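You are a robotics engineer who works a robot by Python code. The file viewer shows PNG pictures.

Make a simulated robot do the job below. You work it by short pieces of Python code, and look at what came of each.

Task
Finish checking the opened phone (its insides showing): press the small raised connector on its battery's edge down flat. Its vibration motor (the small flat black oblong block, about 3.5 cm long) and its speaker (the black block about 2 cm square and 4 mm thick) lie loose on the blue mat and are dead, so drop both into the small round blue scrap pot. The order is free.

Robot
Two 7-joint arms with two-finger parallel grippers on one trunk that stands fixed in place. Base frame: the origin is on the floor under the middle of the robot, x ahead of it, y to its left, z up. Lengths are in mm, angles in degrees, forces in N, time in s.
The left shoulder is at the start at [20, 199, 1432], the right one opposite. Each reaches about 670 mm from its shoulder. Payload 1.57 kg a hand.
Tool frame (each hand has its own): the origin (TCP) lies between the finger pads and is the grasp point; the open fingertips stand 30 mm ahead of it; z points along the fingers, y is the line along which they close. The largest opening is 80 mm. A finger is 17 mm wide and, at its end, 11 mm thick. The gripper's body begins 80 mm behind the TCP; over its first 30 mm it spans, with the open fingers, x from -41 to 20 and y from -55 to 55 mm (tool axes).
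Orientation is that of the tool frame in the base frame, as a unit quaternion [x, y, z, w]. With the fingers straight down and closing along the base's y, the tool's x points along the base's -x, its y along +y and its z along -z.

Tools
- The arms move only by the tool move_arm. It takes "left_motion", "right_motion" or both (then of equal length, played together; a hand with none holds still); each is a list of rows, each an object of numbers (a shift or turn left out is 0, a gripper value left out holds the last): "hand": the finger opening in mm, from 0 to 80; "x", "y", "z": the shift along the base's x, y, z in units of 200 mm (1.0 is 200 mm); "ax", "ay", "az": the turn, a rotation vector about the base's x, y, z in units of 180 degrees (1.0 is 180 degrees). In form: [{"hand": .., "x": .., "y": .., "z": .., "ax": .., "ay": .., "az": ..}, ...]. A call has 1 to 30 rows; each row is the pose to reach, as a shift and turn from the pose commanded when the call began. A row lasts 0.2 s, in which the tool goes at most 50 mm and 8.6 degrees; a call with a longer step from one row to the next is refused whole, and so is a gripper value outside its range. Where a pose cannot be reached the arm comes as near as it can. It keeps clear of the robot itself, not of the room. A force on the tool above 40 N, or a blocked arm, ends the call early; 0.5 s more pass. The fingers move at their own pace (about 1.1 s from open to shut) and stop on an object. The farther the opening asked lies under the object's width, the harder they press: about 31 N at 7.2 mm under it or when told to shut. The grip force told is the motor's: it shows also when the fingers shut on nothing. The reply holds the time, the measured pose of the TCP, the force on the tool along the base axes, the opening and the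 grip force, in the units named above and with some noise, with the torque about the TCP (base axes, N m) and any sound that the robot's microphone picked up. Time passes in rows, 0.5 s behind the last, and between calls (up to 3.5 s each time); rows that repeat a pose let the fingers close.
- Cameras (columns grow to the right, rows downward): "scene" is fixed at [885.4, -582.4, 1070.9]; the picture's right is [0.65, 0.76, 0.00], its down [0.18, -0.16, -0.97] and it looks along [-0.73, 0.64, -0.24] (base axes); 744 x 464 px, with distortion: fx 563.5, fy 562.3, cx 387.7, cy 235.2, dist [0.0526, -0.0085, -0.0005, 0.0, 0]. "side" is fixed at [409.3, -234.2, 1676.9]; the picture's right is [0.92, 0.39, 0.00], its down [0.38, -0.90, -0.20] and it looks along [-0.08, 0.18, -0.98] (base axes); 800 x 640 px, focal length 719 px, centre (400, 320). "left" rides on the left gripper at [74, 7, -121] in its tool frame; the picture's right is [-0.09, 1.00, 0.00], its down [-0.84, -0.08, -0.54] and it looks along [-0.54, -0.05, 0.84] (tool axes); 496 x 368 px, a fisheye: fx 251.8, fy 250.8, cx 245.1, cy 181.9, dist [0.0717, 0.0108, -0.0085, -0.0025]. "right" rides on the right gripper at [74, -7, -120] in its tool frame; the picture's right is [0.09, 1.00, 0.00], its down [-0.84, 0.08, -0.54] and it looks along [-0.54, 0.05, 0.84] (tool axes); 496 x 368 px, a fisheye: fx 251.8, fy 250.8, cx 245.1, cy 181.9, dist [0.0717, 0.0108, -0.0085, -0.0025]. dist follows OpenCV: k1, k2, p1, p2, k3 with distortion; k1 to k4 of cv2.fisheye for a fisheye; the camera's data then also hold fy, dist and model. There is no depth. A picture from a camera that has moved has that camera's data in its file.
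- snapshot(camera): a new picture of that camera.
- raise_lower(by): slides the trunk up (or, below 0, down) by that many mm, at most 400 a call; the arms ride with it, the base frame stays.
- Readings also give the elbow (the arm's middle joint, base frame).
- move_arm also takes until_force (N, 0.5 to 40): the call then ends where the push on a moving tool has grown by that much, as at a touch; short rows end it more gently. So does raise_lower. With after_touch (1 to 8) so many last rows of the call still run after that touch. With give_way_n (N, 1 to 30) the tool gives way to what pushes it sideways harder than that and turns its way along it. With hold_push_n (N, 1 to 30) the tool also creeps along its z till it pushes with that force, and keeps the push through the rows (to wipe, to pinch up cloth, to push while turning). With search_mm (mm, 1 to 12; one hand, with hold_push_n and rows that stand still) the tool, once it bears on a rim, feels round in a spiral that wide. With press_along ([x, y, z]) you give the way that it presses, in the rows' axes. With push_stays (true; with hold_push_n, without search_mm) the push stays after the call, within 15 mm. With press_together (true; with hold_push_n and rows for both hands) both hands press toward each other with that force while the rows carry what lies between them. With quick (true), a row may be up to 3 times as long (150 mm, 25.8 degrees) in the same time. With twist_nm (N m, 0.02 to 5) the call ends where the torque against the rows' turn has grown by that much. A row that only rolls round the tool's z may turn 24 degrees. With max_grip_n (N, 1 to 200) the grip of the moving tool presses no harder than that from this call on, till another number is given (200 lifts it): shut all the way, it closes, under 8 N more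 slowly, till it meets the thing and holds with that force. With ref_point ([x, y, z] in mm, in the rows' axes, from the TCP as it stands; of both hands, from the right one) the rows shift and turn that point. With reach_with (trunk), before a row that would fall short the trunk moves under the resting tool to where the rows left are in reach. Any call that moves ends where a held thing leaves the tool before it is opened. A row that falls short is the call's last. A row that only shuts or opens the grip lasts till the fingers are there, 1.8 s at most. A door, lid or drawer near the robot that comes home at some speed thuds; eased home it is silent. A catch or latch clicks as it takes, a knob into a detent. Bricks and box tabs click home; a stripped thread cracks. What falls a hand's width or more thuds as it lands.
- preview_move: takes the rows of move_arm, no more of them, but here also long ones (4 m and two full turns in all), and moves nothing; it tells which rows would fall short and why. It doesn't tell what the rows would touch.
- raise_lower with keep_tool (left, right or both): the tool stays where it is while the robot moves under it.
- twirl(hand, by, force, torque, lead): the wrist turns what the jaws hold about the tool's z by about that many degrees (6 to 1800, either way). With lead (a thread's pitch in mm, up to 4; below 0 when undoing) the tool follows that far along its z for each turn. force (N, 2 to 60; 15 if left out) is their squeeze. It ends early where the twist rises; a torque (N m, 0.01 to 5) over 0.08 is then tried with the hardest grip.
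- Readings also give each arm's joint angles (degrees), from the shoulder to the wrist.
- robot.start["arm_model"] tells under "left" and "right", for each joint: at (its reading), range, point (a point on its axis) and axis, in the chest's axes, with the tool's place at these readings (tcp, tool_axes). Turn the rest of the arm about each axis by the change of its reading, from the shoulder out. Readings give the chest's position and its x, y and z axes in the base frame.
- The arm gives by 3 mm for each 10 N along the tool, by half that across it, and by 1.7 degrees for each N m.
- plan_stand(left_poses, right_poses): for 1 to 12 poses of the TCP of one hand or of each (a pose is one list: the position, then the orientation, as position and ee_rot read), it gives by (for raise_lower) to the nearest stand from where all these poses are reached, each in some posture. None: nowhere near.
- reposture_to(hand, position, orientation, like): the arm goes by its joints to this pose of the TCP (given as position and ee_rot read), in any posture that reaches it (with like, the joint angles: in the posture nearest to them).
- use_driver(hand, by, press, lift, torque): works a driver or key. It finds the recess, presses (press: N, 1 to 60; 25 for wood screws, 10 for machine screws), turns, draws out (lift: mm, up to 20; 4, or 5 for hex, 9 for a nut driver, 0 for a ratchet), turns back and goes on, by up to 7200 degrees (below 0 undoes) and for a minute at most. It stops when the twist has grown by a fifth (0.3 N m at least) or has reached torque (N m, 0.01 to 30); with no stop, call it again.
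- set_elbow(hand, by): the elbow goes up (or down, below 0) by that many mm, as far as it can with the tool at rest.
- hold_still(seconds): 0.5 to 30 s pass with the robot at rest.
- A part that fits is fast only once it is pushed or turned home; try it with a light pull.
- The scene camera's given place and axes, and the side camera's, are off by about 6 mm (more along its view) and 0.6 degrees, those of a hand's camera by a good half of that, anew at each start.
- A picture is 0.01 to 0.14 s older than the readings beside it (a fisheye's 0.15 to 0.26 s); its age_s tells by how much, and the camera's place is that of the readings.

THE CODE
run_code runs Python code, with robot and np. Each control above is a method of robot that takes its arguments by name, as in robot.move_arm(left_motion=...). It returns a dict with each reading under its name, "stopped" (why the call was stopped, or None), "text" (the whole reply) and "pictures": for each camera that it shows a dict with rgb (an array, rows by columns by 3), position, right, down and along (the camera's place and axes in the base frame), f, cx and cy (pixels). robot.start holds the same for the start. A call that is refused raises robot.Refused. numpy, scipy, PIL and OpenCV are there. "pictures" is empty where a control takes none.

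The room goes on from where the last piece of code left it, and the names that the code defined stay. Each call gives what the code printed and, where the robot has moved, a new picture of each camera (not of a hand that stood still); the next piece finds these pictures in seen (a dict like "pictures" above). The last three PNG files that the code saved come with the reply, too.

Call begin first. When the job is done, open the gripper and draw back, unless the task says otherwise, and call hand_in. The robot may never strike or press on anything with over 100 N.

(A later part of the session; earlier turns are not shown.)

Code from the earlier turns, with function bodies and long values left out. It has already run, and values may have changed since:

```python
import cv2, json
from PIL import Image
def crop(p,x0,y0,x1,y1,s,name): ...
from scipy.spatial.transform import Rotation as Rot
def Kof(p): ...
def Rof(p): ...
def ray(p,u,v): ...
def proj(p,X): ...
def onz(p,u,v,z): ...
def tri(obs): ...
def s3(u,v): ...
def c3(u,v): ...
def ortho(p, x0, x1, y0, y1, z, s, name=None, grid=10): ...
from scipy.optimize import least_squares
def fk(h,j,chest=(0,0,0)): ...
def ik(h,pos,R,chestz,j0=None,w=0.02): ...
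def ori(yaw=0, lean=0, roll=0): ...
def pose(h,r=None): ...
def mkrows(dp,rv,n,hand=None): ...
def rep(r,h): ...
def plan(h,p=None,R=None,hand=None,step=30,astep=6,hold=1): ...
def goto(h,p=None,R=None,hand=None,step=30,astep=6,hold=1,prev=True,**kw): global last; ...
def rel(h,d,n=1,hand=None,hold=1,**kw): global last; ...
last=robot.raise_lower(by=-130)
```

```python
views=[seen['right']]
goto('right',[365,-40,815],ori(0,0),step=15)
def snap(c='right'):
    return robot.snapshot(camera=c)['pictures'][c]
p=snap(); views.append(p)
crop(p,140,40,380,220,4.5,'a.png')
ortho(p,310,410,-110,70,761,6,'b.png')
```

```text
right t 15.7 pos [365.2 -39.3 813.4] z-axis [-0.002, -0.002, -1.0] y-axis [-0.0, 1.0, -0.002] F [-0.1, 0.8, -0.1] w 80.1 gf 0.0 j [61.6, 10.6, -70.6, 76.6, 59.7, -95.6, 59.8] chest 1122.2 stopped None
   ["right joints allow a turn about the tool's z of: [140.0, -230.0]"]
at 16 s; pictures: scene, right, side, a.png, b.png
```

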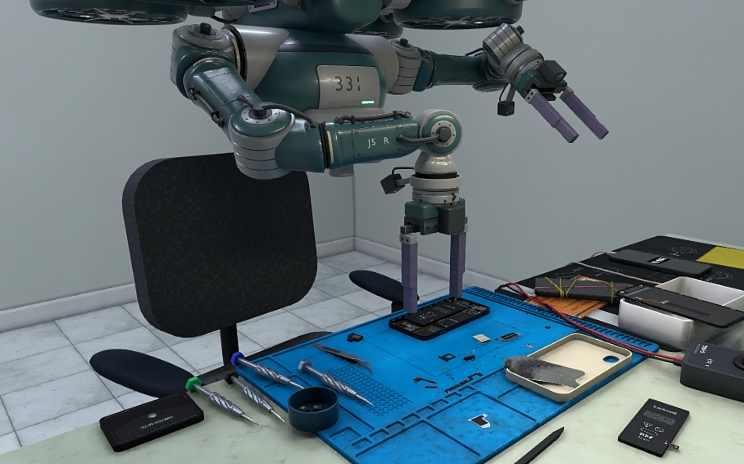

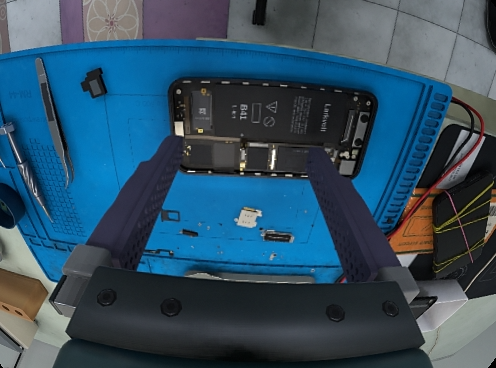

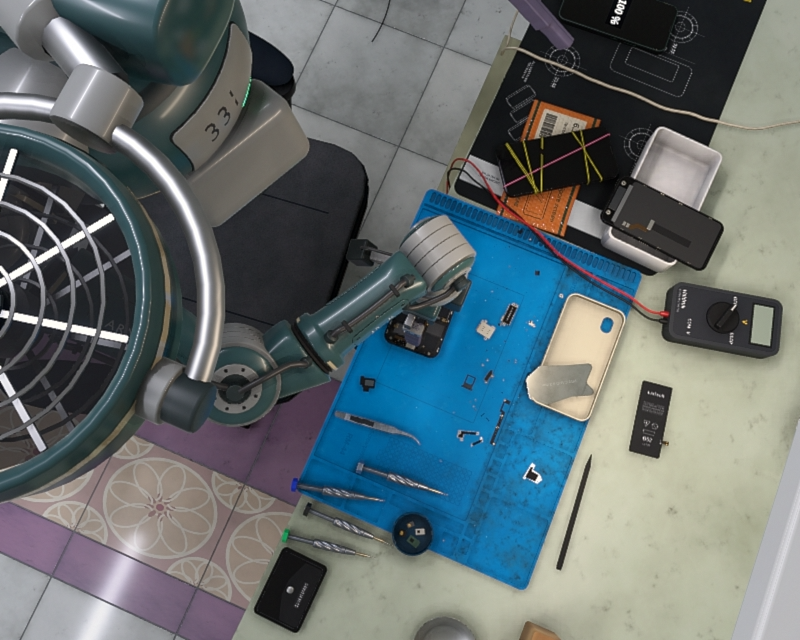

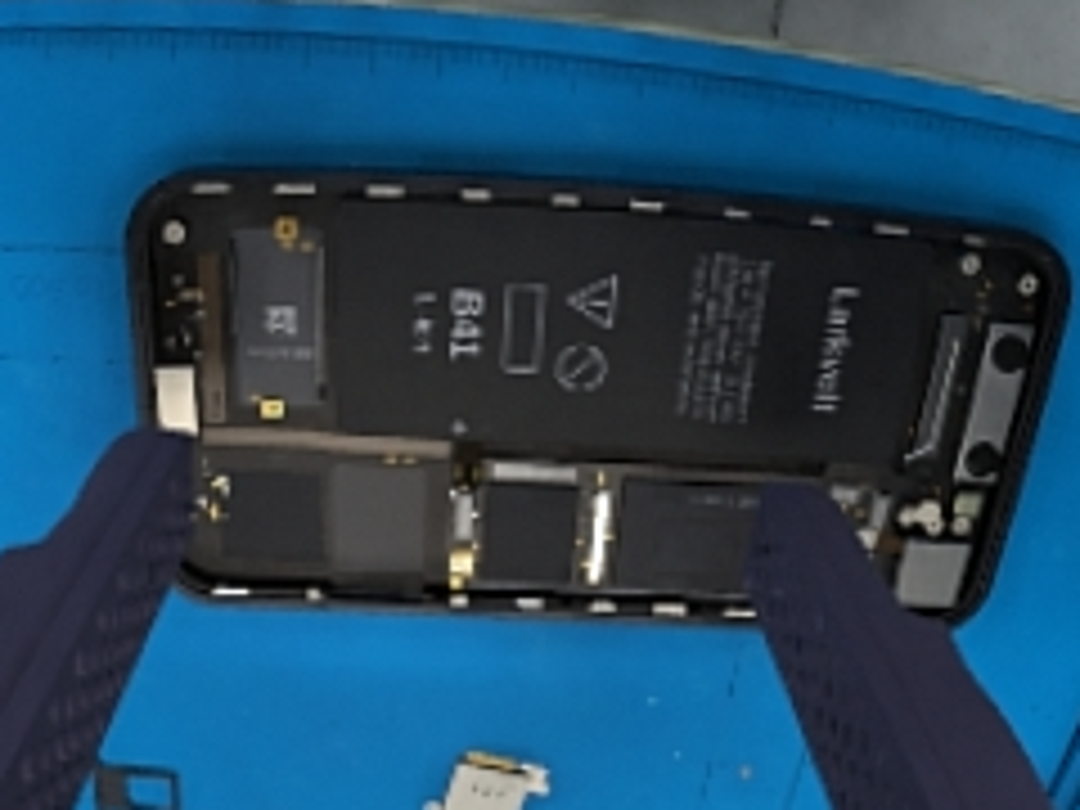

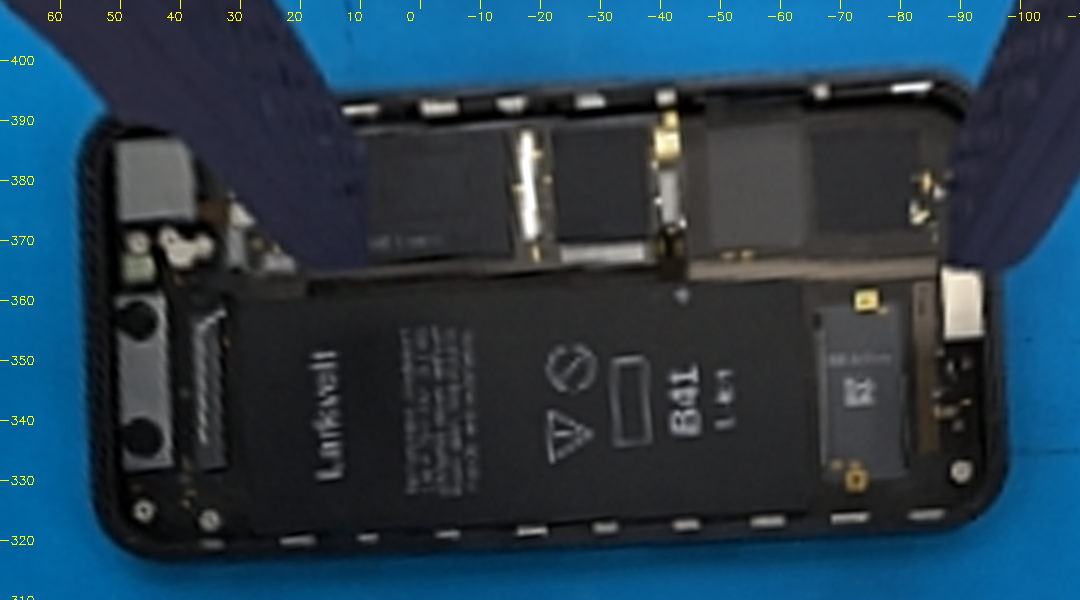

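```python
def avg(c='right',n=4):
    ps=[snap(c) for _ in range(n)]
    p=dict(ps[-1]); p['rgb']=np.mean([x['rgb'].astype(float) for x in ps],0).round().astype(np.uint8)
    p['position']=np.mean([x['position'] for x in ps],0)
    return p
def zoom(p,X,half,s,name,gamma=0.6):
    u,v=proj(p,X)[0]; x0=int(round(u-half)); y0=int(round(v-half*0.75))
    im=Image.fromarray(p['rgb']).crop((x0,y0,x0+2*half,y0+int(1.5*half))).resize((2*half*s,int(1.5*half)*s),Image.LANCZOS)
    a=(255*(np.array(im)/255.)**gamma).astype(np.uint8); Image.fromarray(a).save(name); print(name,'origin',x0,y0,'scale',s); return x0,y0
pA=avg(); zoom(pA,[370,-41,762],40,12,'a.png')
goto('right',[370,-55,812],ori(80,25),step=15)
pB=avg(); zoom(pB,[370,-41,762],40,12,'b.png')
```

```text
a.png origin 204 117 scale 12
right t 19.1 pos [372.1 -55.3 811.5] z-axis [0.066, 0.42, -0.905] y-axis [-0.985, 0.173, 0.008] F [-0.2, -0.3, 0.1] w 80.1 gf 0.0 j [57.2, 32.2, -70.9, 89.9, 75.2, -68.1, -29.4] chest 1122.2 stopped None
   ["right joints allow a turn about the tool's z of: [240.0, -140.0]"]
b.png origin 210 99 scale 12
at 19 s; pictures: scene, right, side, a.png, b.png
```

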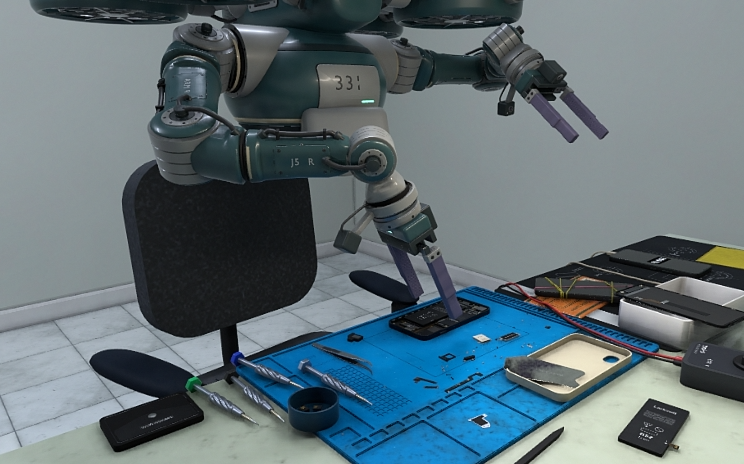

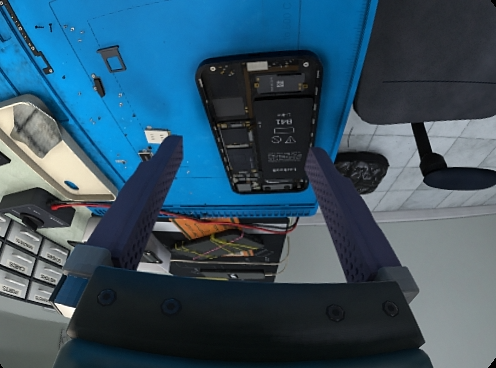

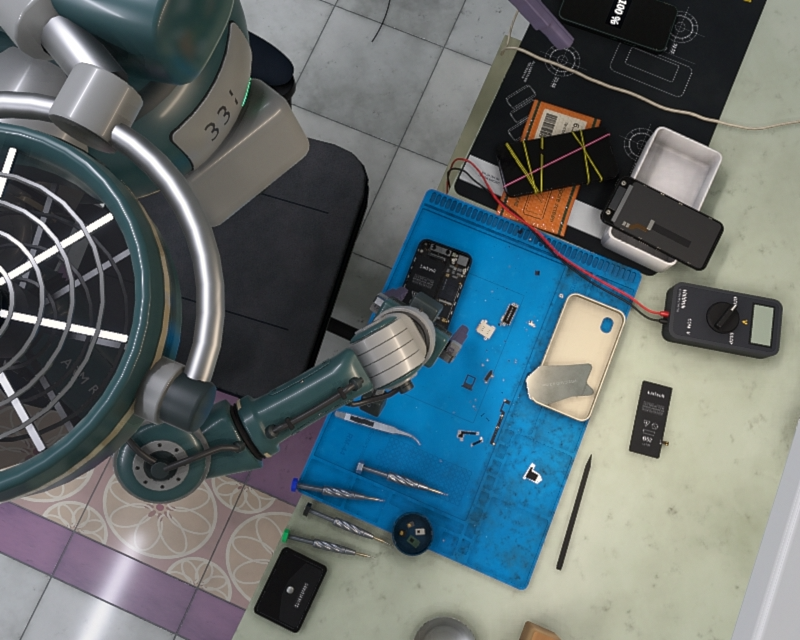

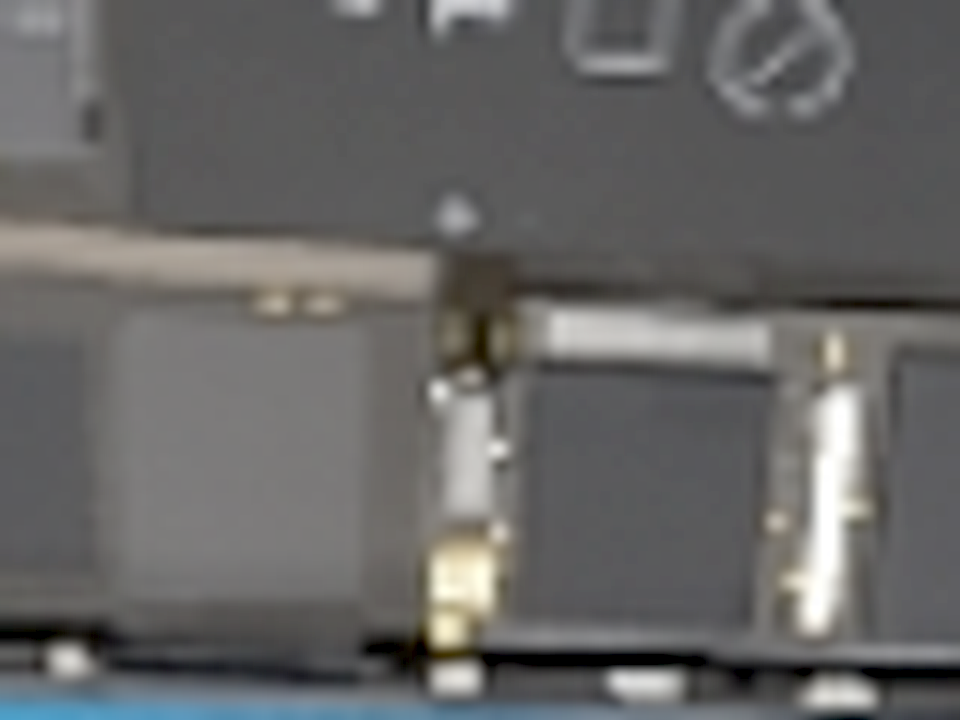

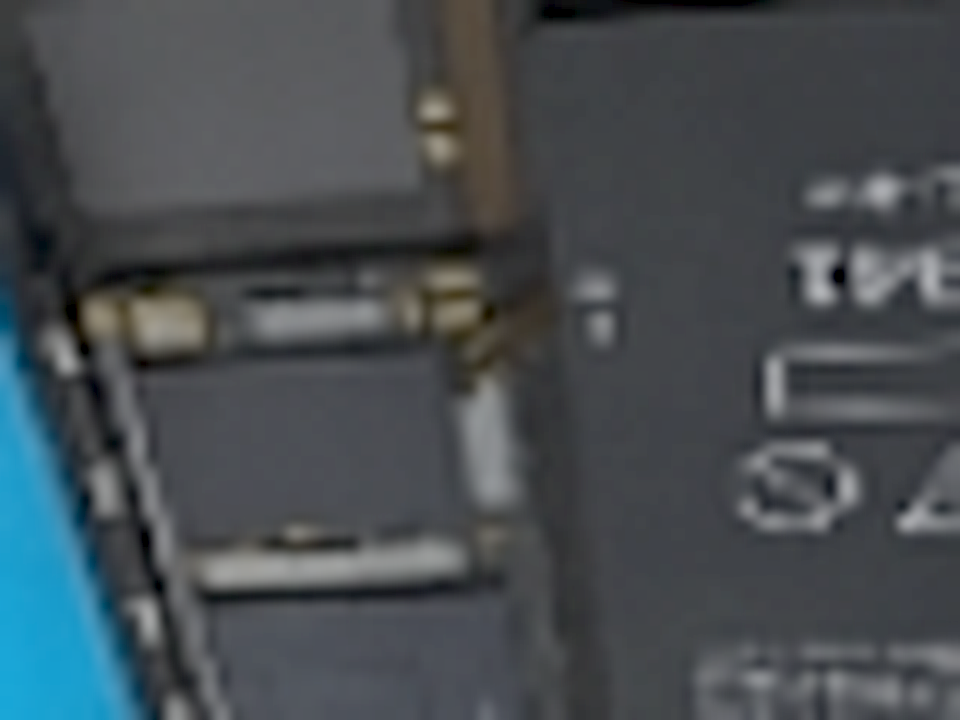

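```python
goto('right',[368,-35,806],ori(90,48),step=15)
pC=avg(); zoom(pC,[370,-41,762],40,12,'a.png'); Image.fromarray(pC['rgb']).resize((992,736),Image.BICUBIC).save('c.png')
print(pC['position'])
goto('right',[368,-25,812],ori(90,0),step=15)
pD=avg(); zoom(pD,[370,-41,762],40,12,'b.png')
```

```text
right t 20.8 pos [367.8 -35.6 806.7] z-axis [0.003, 0.744, -0.668] y-axis [-1.0, 0.001, -0.003] F [-0.1, 0.5, -0.4] w 80.1 gf 0.0 j [45.5, 32.7, -60.4, 78.9, 97.3, -58.6, -66.5] chest 1122.2 stopped None
   ["right joints allow a turn about the tool's z of: [240.0, -100.0]"]
a.png origin 208 67 scale 12
[ 374.  -173.5  833.2]
right t 22.9 pos [368.3 -23.7 811.2] z-axis [0.003, -0.006, -1.0] y-axis [-1.0, 0.004, -0.003] F [-0.4, 0.2, 1.0] w 80.1 gf 0.1 j [70.4, 8.6, -83.9, 72.6, 70.5, -87.4, -26.2] chest 1121.1 stopped None
   ["right joints allow a turn about the tool's z of: [230.0, -140.0]"]
b.png origin 202 88 scale 12
at 23 s; pictures: scene, right, side, a.png, c.png, b.png
```

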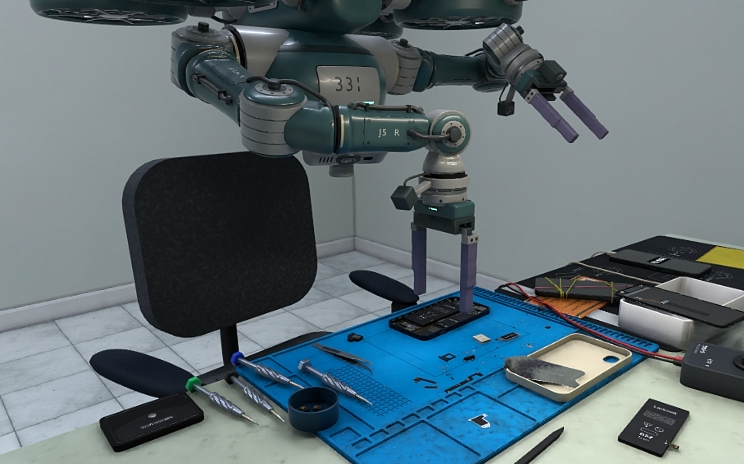

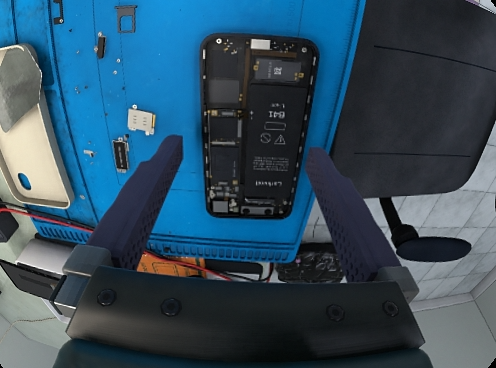

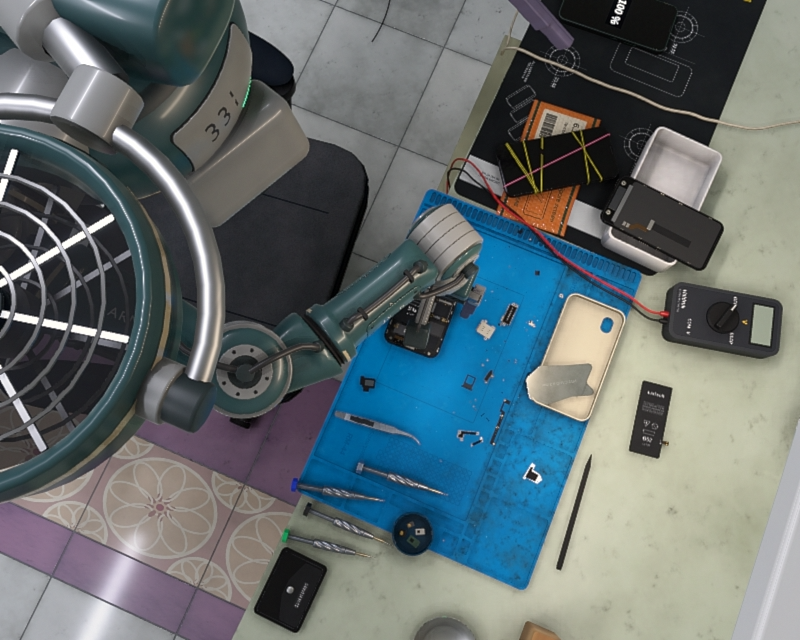

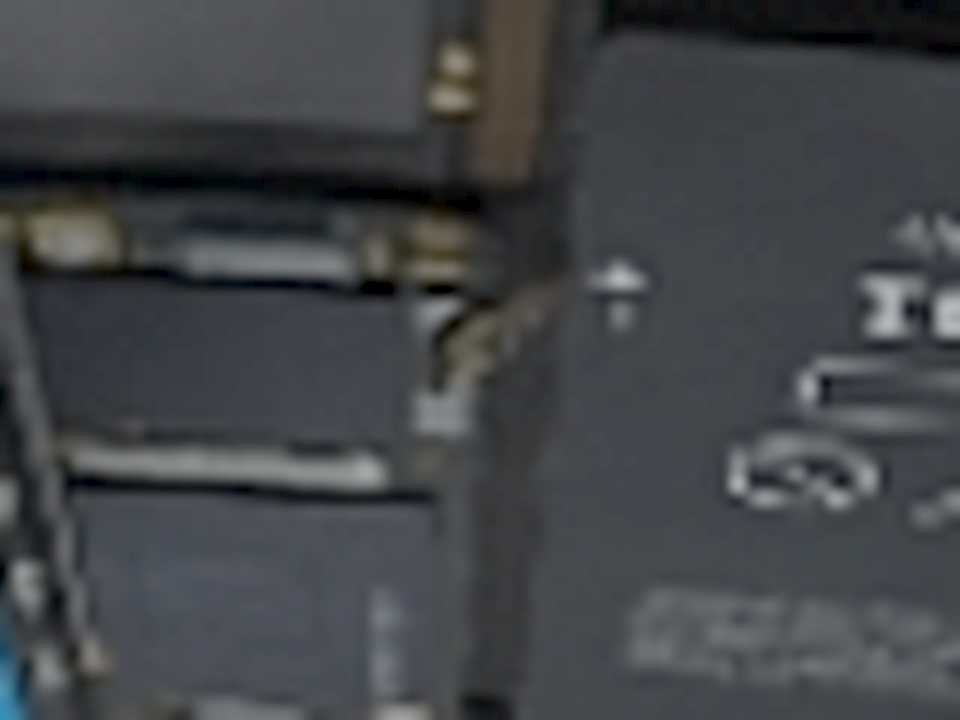

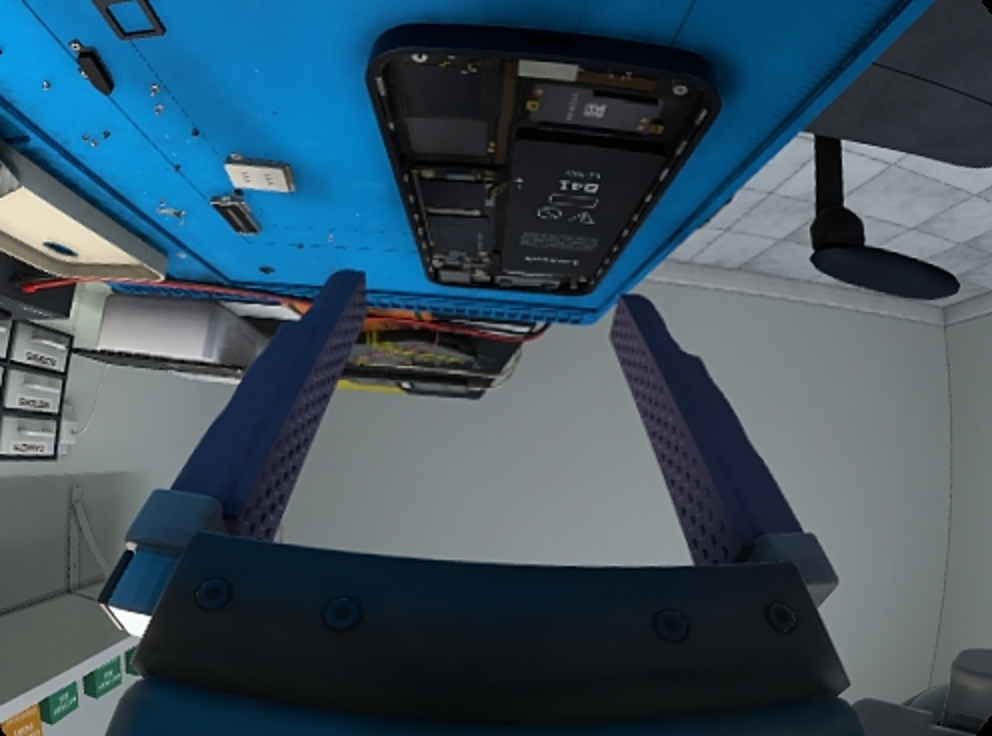

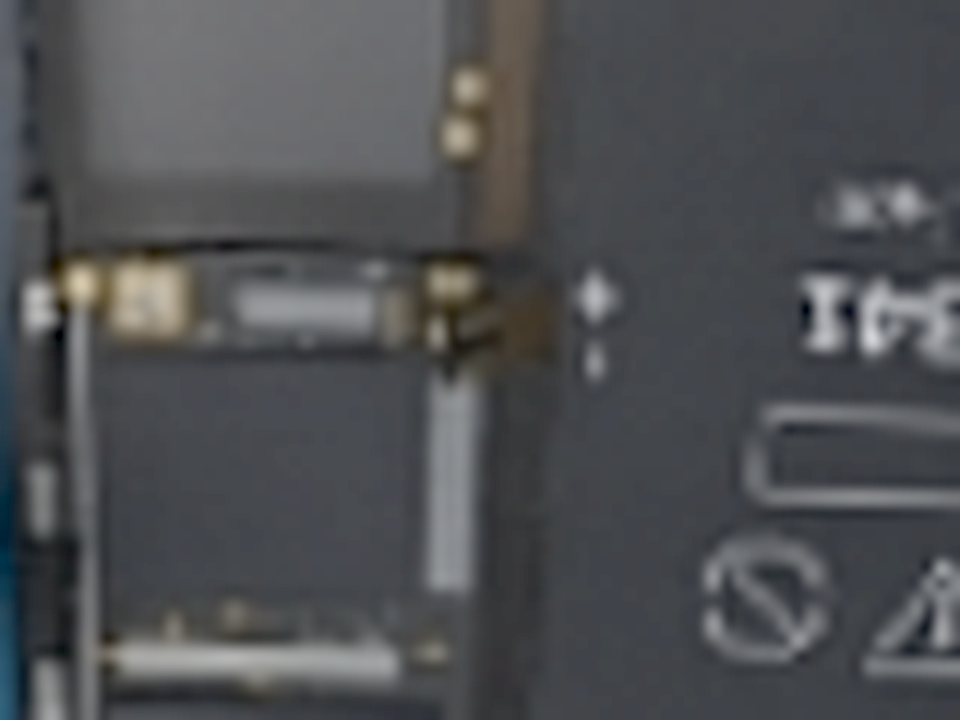

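```python
V={'A':(pA,204,117),'B':(pB,210,99),'C':(pC,208,67),'D':(pD,202,88)}
F={'plus':dict(A=(457,215),B=(595,288),C=(618,277),D=(595,297)),
'dot1':dict(A=(275,302),B=(435,107),C=(455,62),D=(468,87)),
'dot2':dict(A=(322,303),B=(440,148),C=(450,98),D=(458,135)),
'sq':dict(A=(462,575),B=(168,325),C=(72,238),D=(148,298)),
'bar1':dict(A=(835,390),B=(465,557),C=(385,470),D=(400,665)),
'bar2':dict(A=(815,630),B=(195,572),C=(65,457),D=(115,660)),
'tip':dict(A=(478,362),B=(470,372),C=(445,365),D=(445,345)),
'hinge':dict(A=(480,255),B=(555,310),C=(570,285),D=(555,325))}
OB={n:[(V[k][0],V[k][1]+(u+.5)/12-.5,V[k][2]+(v+.5)/12-.5) for k,(u,v) in f.items()] for n,f in F.items()}
for n,o in OB.items(): print(n,*tri(o))
ims=[ortho(p,300,500,-170,80,753,2.4,None,20) for p in (views[0],pA,pB,pD)]
Image.fromarray(np.vstack([np.hstack(ims[:2]),np.hstack(ims[2:])])).save('a.png')
```

```text
plus [363.3 -43.5 757.5] [1.0, 0.8, 0.6, 0.8]
dot1 [372.  -54.8 753.4] [1.0, 0.7, 0.7, 0.7]
dot2 [372.1 -51.7 753.4] [1.2, 0.8, 0.7, 0.9]
sq [389.9 -41.  756.4] [1.2, 0.9, 0.7, 0.9]
bar1 [373.4 -18.  756.7] [0.9, 0.9, 0.9, 0.6]
bar2 [391.7 -16.9 756.5] [1.0, 0.6, 0.8, 0.6]
tip [371.3 -41.3 762. ] [1.1, 1.0, 0.5, 1.2]
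hinge [365.6 -41.8 757.4] [0.7, 0.8, 0.4, 0.5]
at 23 s; pictures: a.png
```

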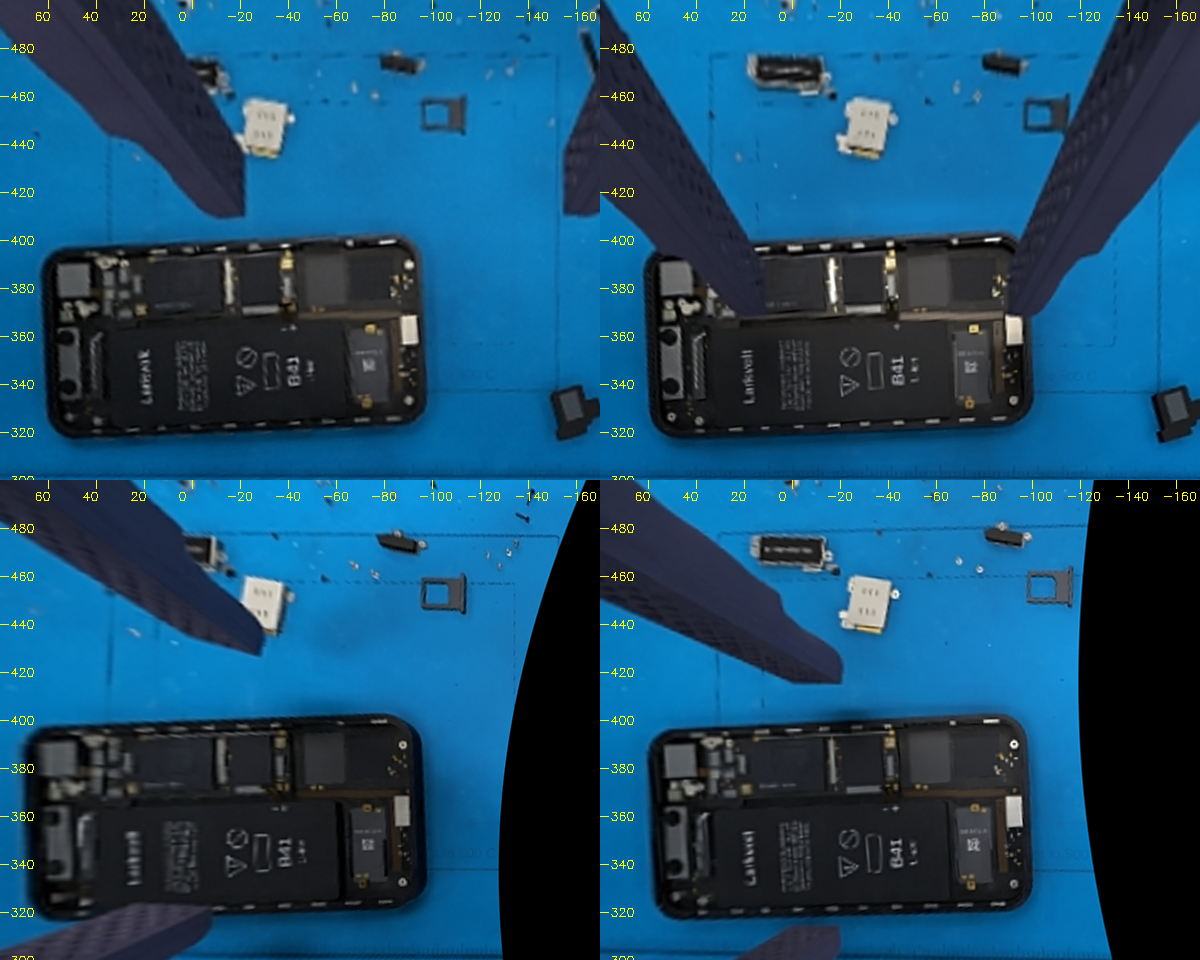

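```python
goto('right',[455,-5,812],ori(10,18),step=15)
pE=avg(); zoom(pE,[468,0,755],48,10,'a.png',0.8)
goto('right',[440,-280,850],ori(0,10),step=25)
pF=avg(); zoom(pF,[453,-303,765],60,8,'b.png',0.7)
goto('right',[332,-155,808],ori(10,0),step=15)
pG=avg(); zoom(pG,[329,-155,755],40,12,'c.png',0.6)
```

```text
right t 26.0 pos [454.2  -5.1 812.4] z-axis [0.302, 0.056, -0.951] y-axis [-0.174, 0.985, 0.003] F [0.6, 0.0, 0.1] w 80.1 gf 0.1 j [66.1, 1.9, -75.3, 58.7, 50.0, -75.8, 45.7] chest 1121.1 stopped None
   ["right joints allow a turn about the tool's z of: [150.0, -220.0]"]
a.png origin 202 96 scale 10
right t 28.8 pos [ 439.5 -279.8  849.8] z-axis [0.175, 0.006, -0.984] y-axis [-0.005, 1.0, 0.006] F [1.0, -0.1, -0.7] w 80.1 gf 0.0 j [65.2, 45.6, -64.1, 75.5, 67.4, -83.5, 25.4] chest 1121.5 stopped None
   ["right joints allow a turn about the tool's z of: [150.0, -200.0]"]
b.png origin 158 76 scale 8
right t 31.8 pos [ 333.  -155.1  808.9] z-axis [0.006, -0.003, -1.0] y-axis [-0.173, 0.985, -0.005] F [0.3, -0.3, 0.2] w 80.1 gf 0.1 j [57.8, 39.1, -71.7, 101.8, 65.0, -91.8, 48.3] chest 1122.2 stopped None
   ["right joints allow a turn about the tool's z of: [140.0, -220.0]"]
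c.png origin 209 104 scale 12
at 32 s; pictures: scene, right, side, a.png, b.png, c.png
```

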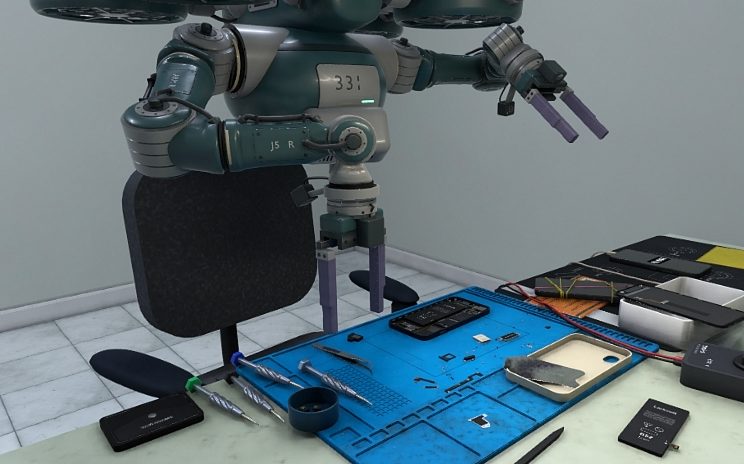

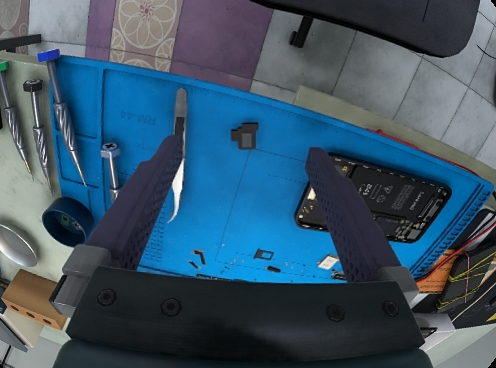

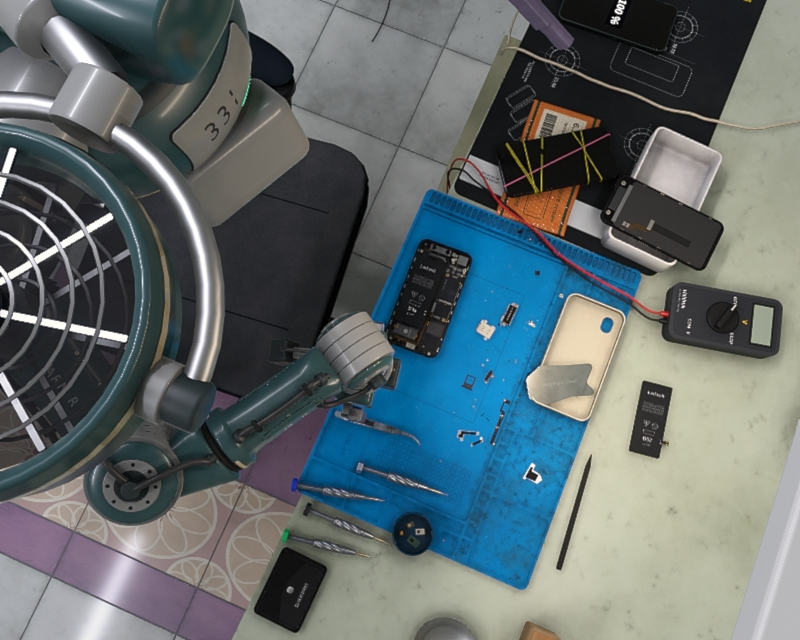

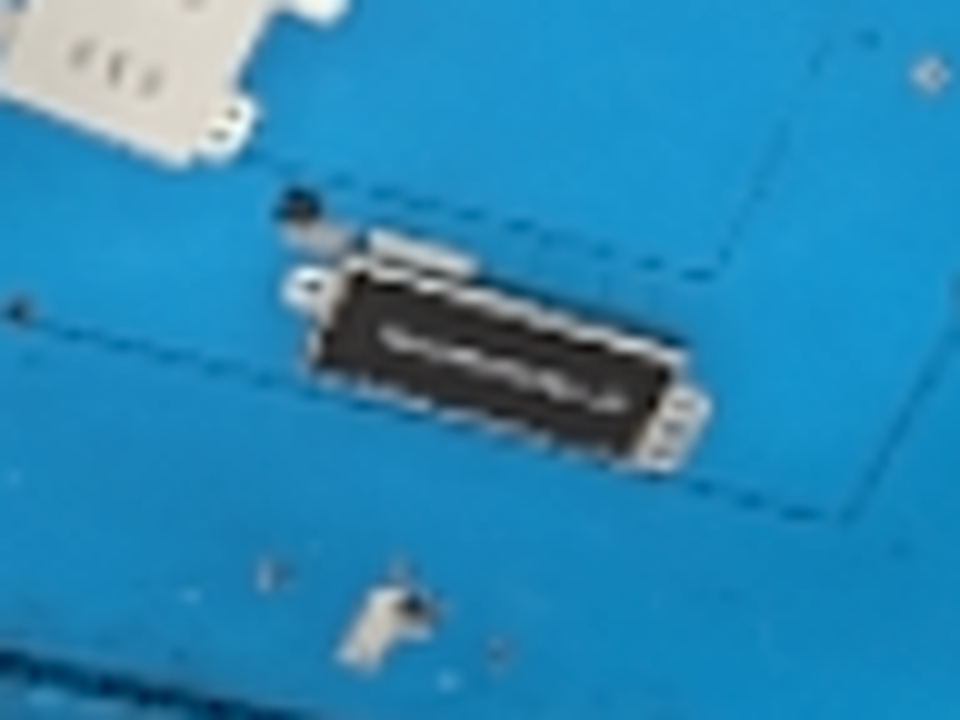

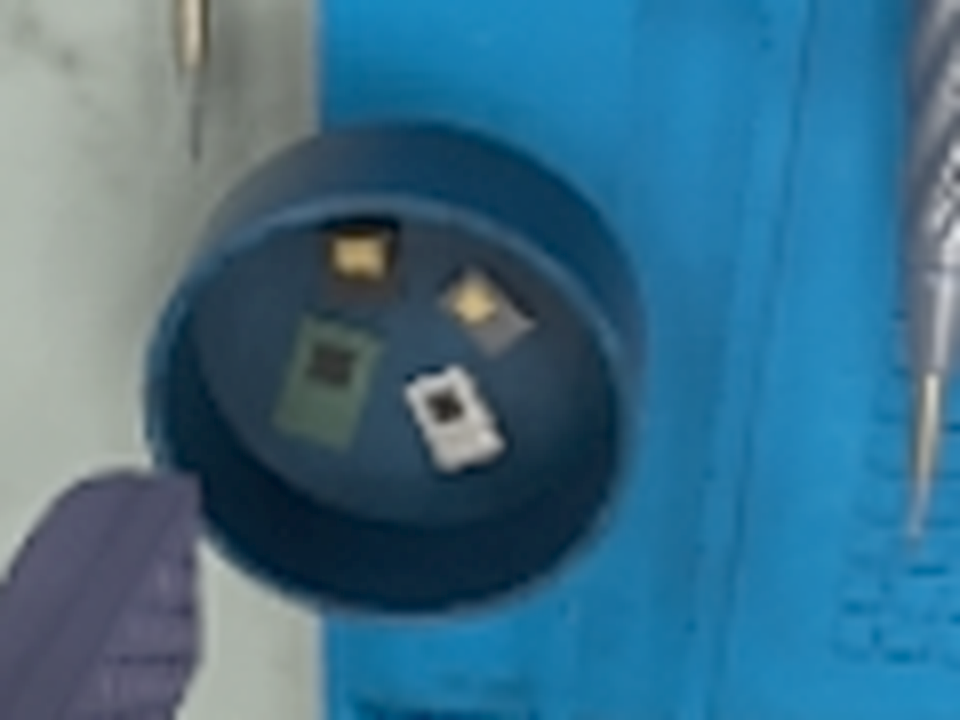

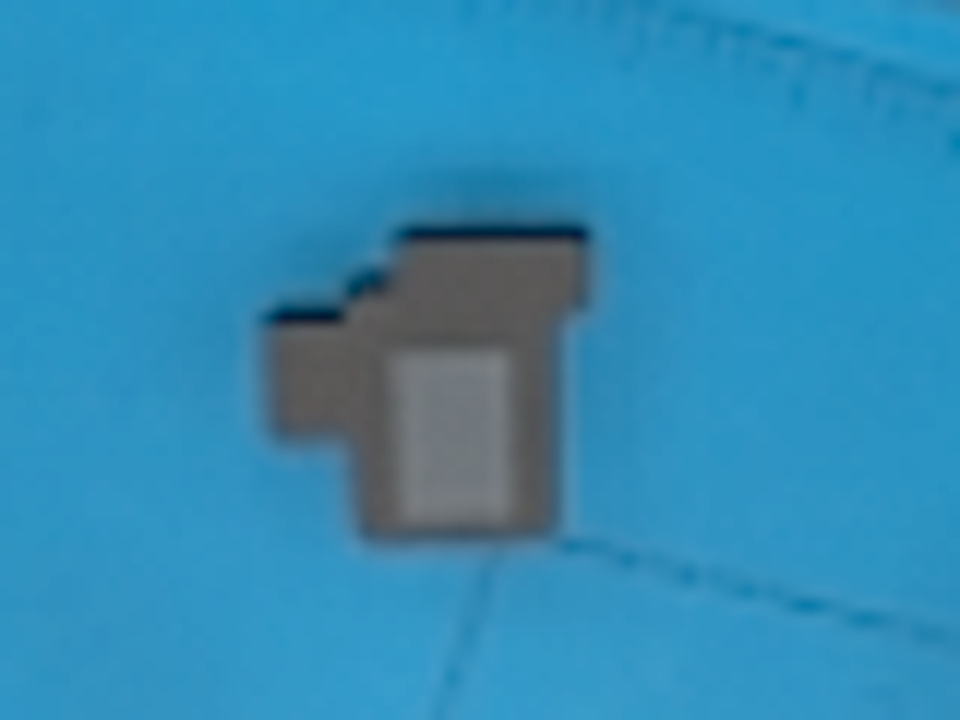

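```python
goto('right',[330,-155,808],ori(105,0),step=15,astep=8)
pH=avg(); zoom(pH,[329,-155,755],40,12,'c.png',0.6)
ALL=[views[0],pA,pB,pC,pD,pE,pF,pG,pH]
def orthoXY(p,z=754,s=2.5):
    return ortho(p,290,560,-340,90,z,s,None,0)
sift=cv2.SIFT_create(contrastThreshold=0.02)
feats=[]
for p in ALL:
    im=orthoXY(p); g=cv2.cvtColor(im,cv2.COLOR_RGB2GRAY)
    kp,de=sift.detectAndCompute(g,None)
    xy=np.array([[560-k.pt[1]/2.5,90-k.pt[0]/2.5,754] for k in kp]); uv=proj(p,xy)
    ok=(uv[:,0]>5)&(uv[:,0]<490)&(uv[:,1]>5)&(uv[:,1]<255)&(np.array([k.size for k in kp])<20)&(np.linalg.norm(xy-p['position'],axis=1)<290)
    feats.append((xy[ok],uv[ok],de[ok]))
M=[]
for i in range(len(ALL)):
    for j in range(i+1,len(ALL)):
        a,b=feats[i],feats[j]
        if len(a[0])<2 or len(b[0])<2: continue
        for m,n in cv2.BFMatcher().knnMatch(a[2],b[2],k=2):
            if m.distance<0.7*n.distance and np.linalg.norm(a[0][m.queryIdx]-b[0][m.trainIdx])<12:
                M.append((i,j,a[1][m.queryIdx],b[1][m.trainIdx]))
from collections import Counter
print(len(M),Counter((m[0],m[1]) for m in M))
```

```text
right t 34.8 pos [ 329.2 -155.4  806.8] z-axis [0.008, -0.003, -1.0] y-axis [-0.964, -0.265, -0.006] F [0.2, -0.3, 0.1] w 80.1 gf 0.1 j [65.7, 40.9, -82.5, 103.0, 70.0, -85.7, -43.7] chest 1121.0 stopped None
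   ["right joints allow a turn about the tool's z of: [230.0, -130.0]"]
c.png origin 206 109 scale 12
1041 Counter({(0, 1): 97, (4, 5): 84, (0, 4): 83, (1, 4): 79, (2, 4): 73, (2, 8): 64, (0, 5): 57, (2, 3): 57, (1, 5): 49, (2, 5): 40, (0, 2): 38, (1, 2): 36, (6, 8): 27, (3, 8): 24, (5, 8): 24, (4, 8): 22, (0, 8): 21, (3, 4): 21, (1, 7): 18, (1, 8): 17, (0, 7): 16, (1, 3): 15, (7, 8): 14, (4, 7): 11, (0, 3): 10, (2, 7): 7, (5, 6): 6, (0, 6): 5, (5, 7): 5, (6, 7): 5, (3, 5): 4, (3, 6): 4, (1, 6): 3, (2, 6): 2, (3, 7): 2, (4, 6): 1})
at 35 s; pictures: scene, right, side, c.png
```

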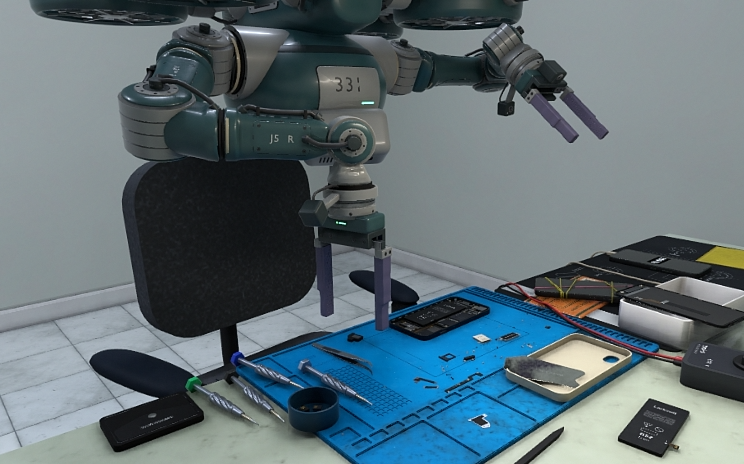

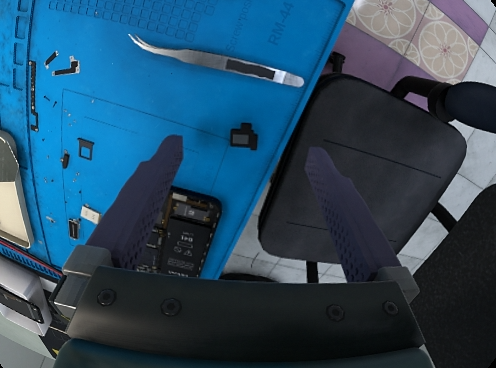

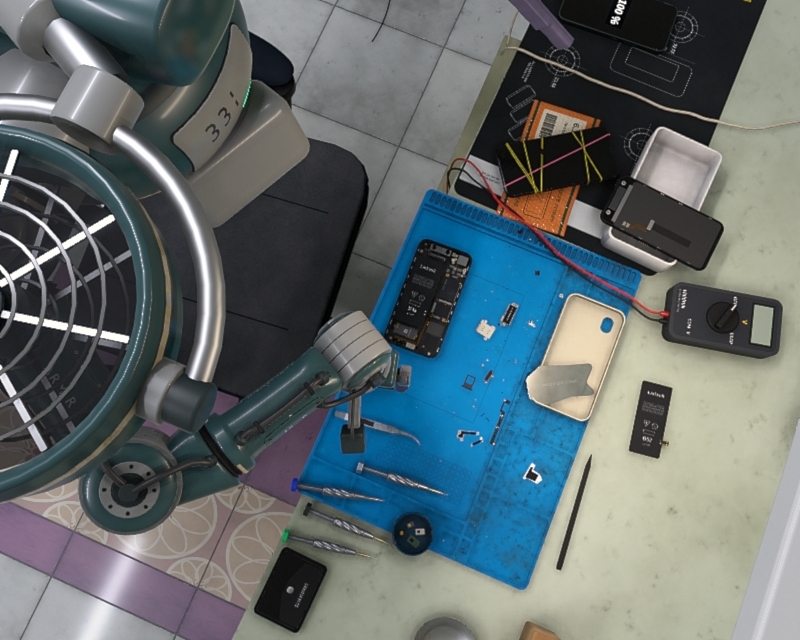

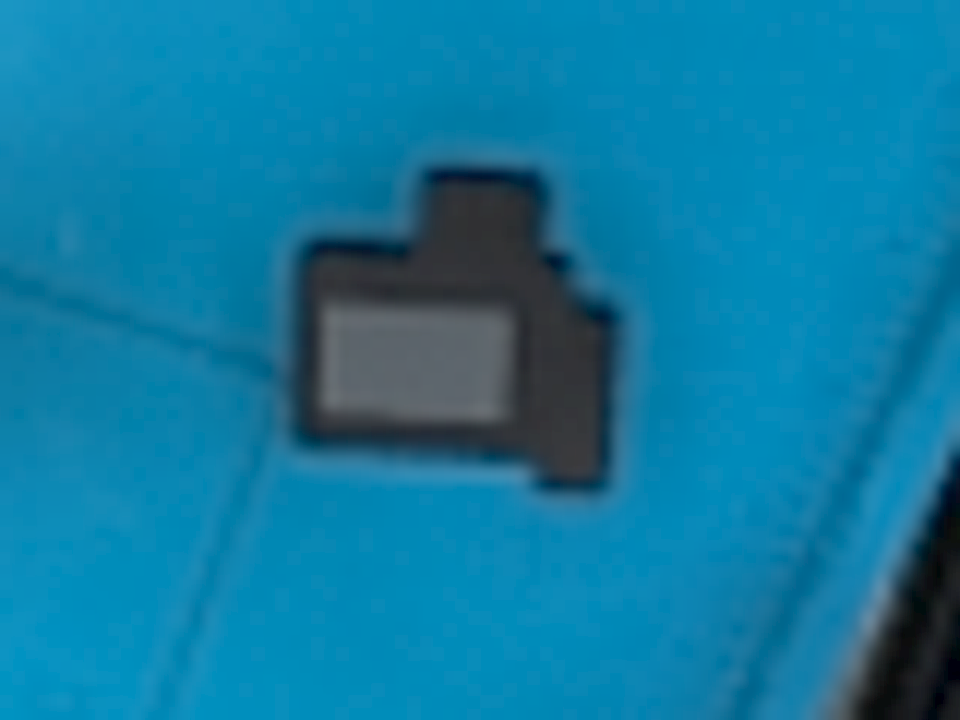

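```python
def camray(p,uv):
    n=cv2.fisheye.undistortPoints(np.array(uv,float).reshape(1,1,2),Kof(p),np.array(p['dist'],float))[0,0]; d=np.r_[n,1]; return d/np.linalg.norm(d)
I=np.array([m[0] for m in M]);J=np.array([m[1] for m in M])
Da=np.array([camray(ALL[m[0]],m[2]) for m in M]);Db=np.array([camray(ALL[m[1]],m[3]) for m in M])
Rs=np.array([Rof(p) for p in ALL]);Os=np.array([p['position'] for p in ALL]);N=len(ALL)
def cams(x):
    dR=Rot.from_rotvec(np.radians(x[3:6])).as_matrix(); e=x[6:].reshape(N,6)
    return Os+Rs@x[:3]+e[:,:3], Rot.from_rotvec(np.radians(e[:,3:])).as_matrix()@Rs@dR
def res0(x):
    O,R=cams(x); a=np.einsum('nij,nj->ni',R[I],Da); b=np.einsum('nij,nj->ni',R[J],Db)
    n=np.cross(a,b); n/=np.linalg.norm(n,axis=1)[:,None]
    return np.einsum('ni,ni->n',O[I]-O[J],n)
def res(x):
    r=res0(x)/0.3; r=np.sign(r)*np.sqrt(np.log1p(r*r))
    e=x[6:].reshape(N,6)
    return np.r_[r,x[:3]/3,x[3:6]/0.4,(e[:,:3]/0.35).ravel(),(e[:,3:]/0.12).ravel()]
s=least_squares(res,np.zeros(6+6*N)); X=s.x
print(np.round(X[:6],2).tolist(),np.median(abs(res0(0*X))),np.median(abs(res0(X))))
print(np.round(X[6:].reshape(N,6),2).tolist())
print('sd',np.round(np.sqrt(np.diag(np.linalg.inv(s.jac.T@s.jac)))[:6],2).tolist())
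def setcam(p,O,R):
    q=dict(p); q['position']=O; q['right'],q['down'],q['along']=R[:,0],R[:,1],R[:,2]; return q
def fix(p): return setcam(p,p['position']+Rof(p)@X[:3],Rof(p)@Rot.from_rotvec(np.radians(X[3:6])).as_matrix())
O_,R_=cams(X); FX=[setcam(p,O_[i],R_[i]) for i,p in enumerate(ALL)]
mp={id(p):f for p,f in zip(ALL,FX)}
for n,o in OB.items(): print(n,*tri([(mp[id(a)],u,v) for a,u,v in o]))
def zo(p,x0,y0,s,u,v): return (mp.get(id(p),p),x0+(u+.5)/s-.5,y0+(v+.5)/s-.5)
for n,g,h in [('win1',(395,348),(517,305)),('win2',(510,348),(513,422)),('win3',(510,520),(320,420)),('win4',(402,520),(320,302)),('matcorner',(497,528),(275,378)),('c1',(587,240),(606,490)),('c2',(557,540),(297,442)),('c3',(362,543),(303,255)),('c4',(398,240),(615,320))]:
    print(n,*tri([zo(pG,209,104,12,*g),zo(pH,206,109,12,*h)]))
```

```text
[1.33, -1.78, 3.54, -0.32, 0.21, -0.47] 1.3912355980286648 0.20685915955532153
[[-0.25, 0.48, -0.06, 0.02, 0.11, -0.3], [0.23, 0.31, -0.12, 0.11, 0.03, -0.21], [0.12, 0.38, 0.62, -0.28, -0.16, -0.08], [0.09, -0.24, 0.19, -0.11, 0.03, 0.03], [0.68, 0.01, -1.06, 0.91, 0.11, -0.3], [-0.57, -0.68, 0.83, -0.52, -0.12, 1.0], [0.7, 0.34, -0.21, 0.11, -0.18, 0.06], [-0.61, -0.29, -0.38, 0.02, 0.36, -0.2], [-0.39, -0.32, 0.19, -0.2, -0.14, -0.11]]
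sd [0.26, 0.43, 0.45, 0.07, 0.09, 0.09]
plus [362.6 -41.2 756.2] [0.1, 0.1, 0.2, 0.3]
dot1 [371.3 -52.3 752.1] [0.1, 0.2, 0.1, 0.2]
dot2 [371.4 -49.2 752.1] [0.2, 0.1, 0.1, 0.2]
sq [388.9 -38.6 755.3] [0.4, 0.1, 0.1, 0.3]
bar1 [372.5 -16.  755.7] [0.3, 0.2, 0.2, 0.4]
bar2 [390.5 -14.8 755.7] [0.2, 0.3, 0.2, 0.3]
tip [370.5 -39.  760.8] [0.3, 0.5, 0.3, 0.9]
hinge [364.9 -39.5 756.2] [0.4, 0.1, 0.4, 0.4]
win1 [ 327.2 -160.2  753.1] [0.5, 0.5]
win2 [ 324.8 -153.6  754.6] [0.4, 0.4]
win3 [ 335.8 -150.1  755.3] [0.0, 0.0]
win4 [ 338.4 -156.5  753.5] [0.2, 0.2]
matcorner [ 338.9 -149.9  750.4] [0.2, 0.2]
c1 [ 317.4 -150.8  753.1] [0.3, 0.3]
c2 [ 336.7 -147.1  753.9] [0.5, 0.5]
c3 [ 340.4 -158.8  753.4] [0.5, 0.5]
c4 [ 320.9 -161.5  752.1] [0.1, 0.1]
at 35 s; pictures: none, as the robot has not moved
```

```python
rel('right',[0,0,0],1,hand=36,hold=3)
for i in range(5):
    r=robot.hold_still(seconds=0.5); p=snap()
    print(r['time'],r['right_position'],r['right_ee_rot'],r['right_contact_force'],p['position'],np.round(p['along'],4).tolist(),p['age_s'])
last=r
for i in range(3):
    p=snap(); print(p['position'],np.round(p['along'],4).tolist(),p['age_s'])
def toolpts(h,pts,r=None):
    p,R=pose(h,r); return p+np.array(pts,float)@R.T
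def overlay(p,pts,X0,half,s,name,gamma=0.7):
    x0,y0=zoom(p,X0,half,s,name,gamma); im=np.array(Image.open(name))
    for u,v in proj(p,pts): cv2.circle(im,(int((u-x0+.5)*s),int((v-y0+.5)*s)),3,(255,0,0),-1)
    Image.fromarray(im).save(name)
w=last['right_width']/2
tips=[[a,b,30] for a in(-8.5,8.5) for b in(-w-11,-w,w,w+11)]
overlay(fix(p),toolpts('right',tips),toolpts('right',[[0,0,30]]),64,8,'a.png')
```

```text
right t 36.4 pos [ 329.4 -155.6  806.8] z-axis [0.008, -0.003, -1.0] y-axis [-0.965, -0.263, -0.006] F [-0.8, -0.6, 0.6] w 35.9 gf 0.2 j [65.7, 41.0, -82.4, 102.9, 70.0, -85.6, -43.7] chest 1121.0 stopped None
   ["right joints allow a turn about the tool's z of: [230.0, -130.0]"]
36.9 [329.4, -155.6, 806.8] [0.795, -0.607, 0.004, -0.001] [-0.1, -0.3, -0.2] [ 354.5 -224.2  928.7] [-0.1843, 0.507, -0.842] 0.199
37.4 [329.4, -155.6, 806.8] [0.795, -0.607, 0.004, -0.001] [-1.0, 0.1, 0.1] [ 354.5 -224.2  928.7] [-0.1843, 0.507, -0.842] 0.211
37.9 [329.4, -155.6, 806.8] [0.795, -0.607, 0.004, -0.001] [-0.1, -0.1, 0.1] [ 354.5 -224.2  928.7] [-0.1843, 0.507, -0.842] 0.191
38.5 [329.4, -155.6, 806.8] [0.795, -0.607, 0.004, -0.001] [-0.4, -0.7, 0.7] [ 354.5 -224.2  928.7] [-0.1843, 0.507, -0.842] 0.203
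39.0 [329.4, -155.6, 806.8] [0.795, -0.607, 0.004, -0.001] [-0.4, 0.4, 0.5] [ 354.5 -224.2  928.7] [-0.1843, 0.507, -0.842] 0.215
[ 354.5 -224.2  928.7] [-0.1843, 0.507, -0.842] 0.215
[ 354.5 -224.2  928.7] [-0.1843, 0.507, -0.842] 0.215
[ 354.5 -224.2  928.7] [-0.1843, 0.507, -0.842] 0.215
a.png origin 179 104 scale 8
at 39 s; pictures: scene, right, side, a.png
```

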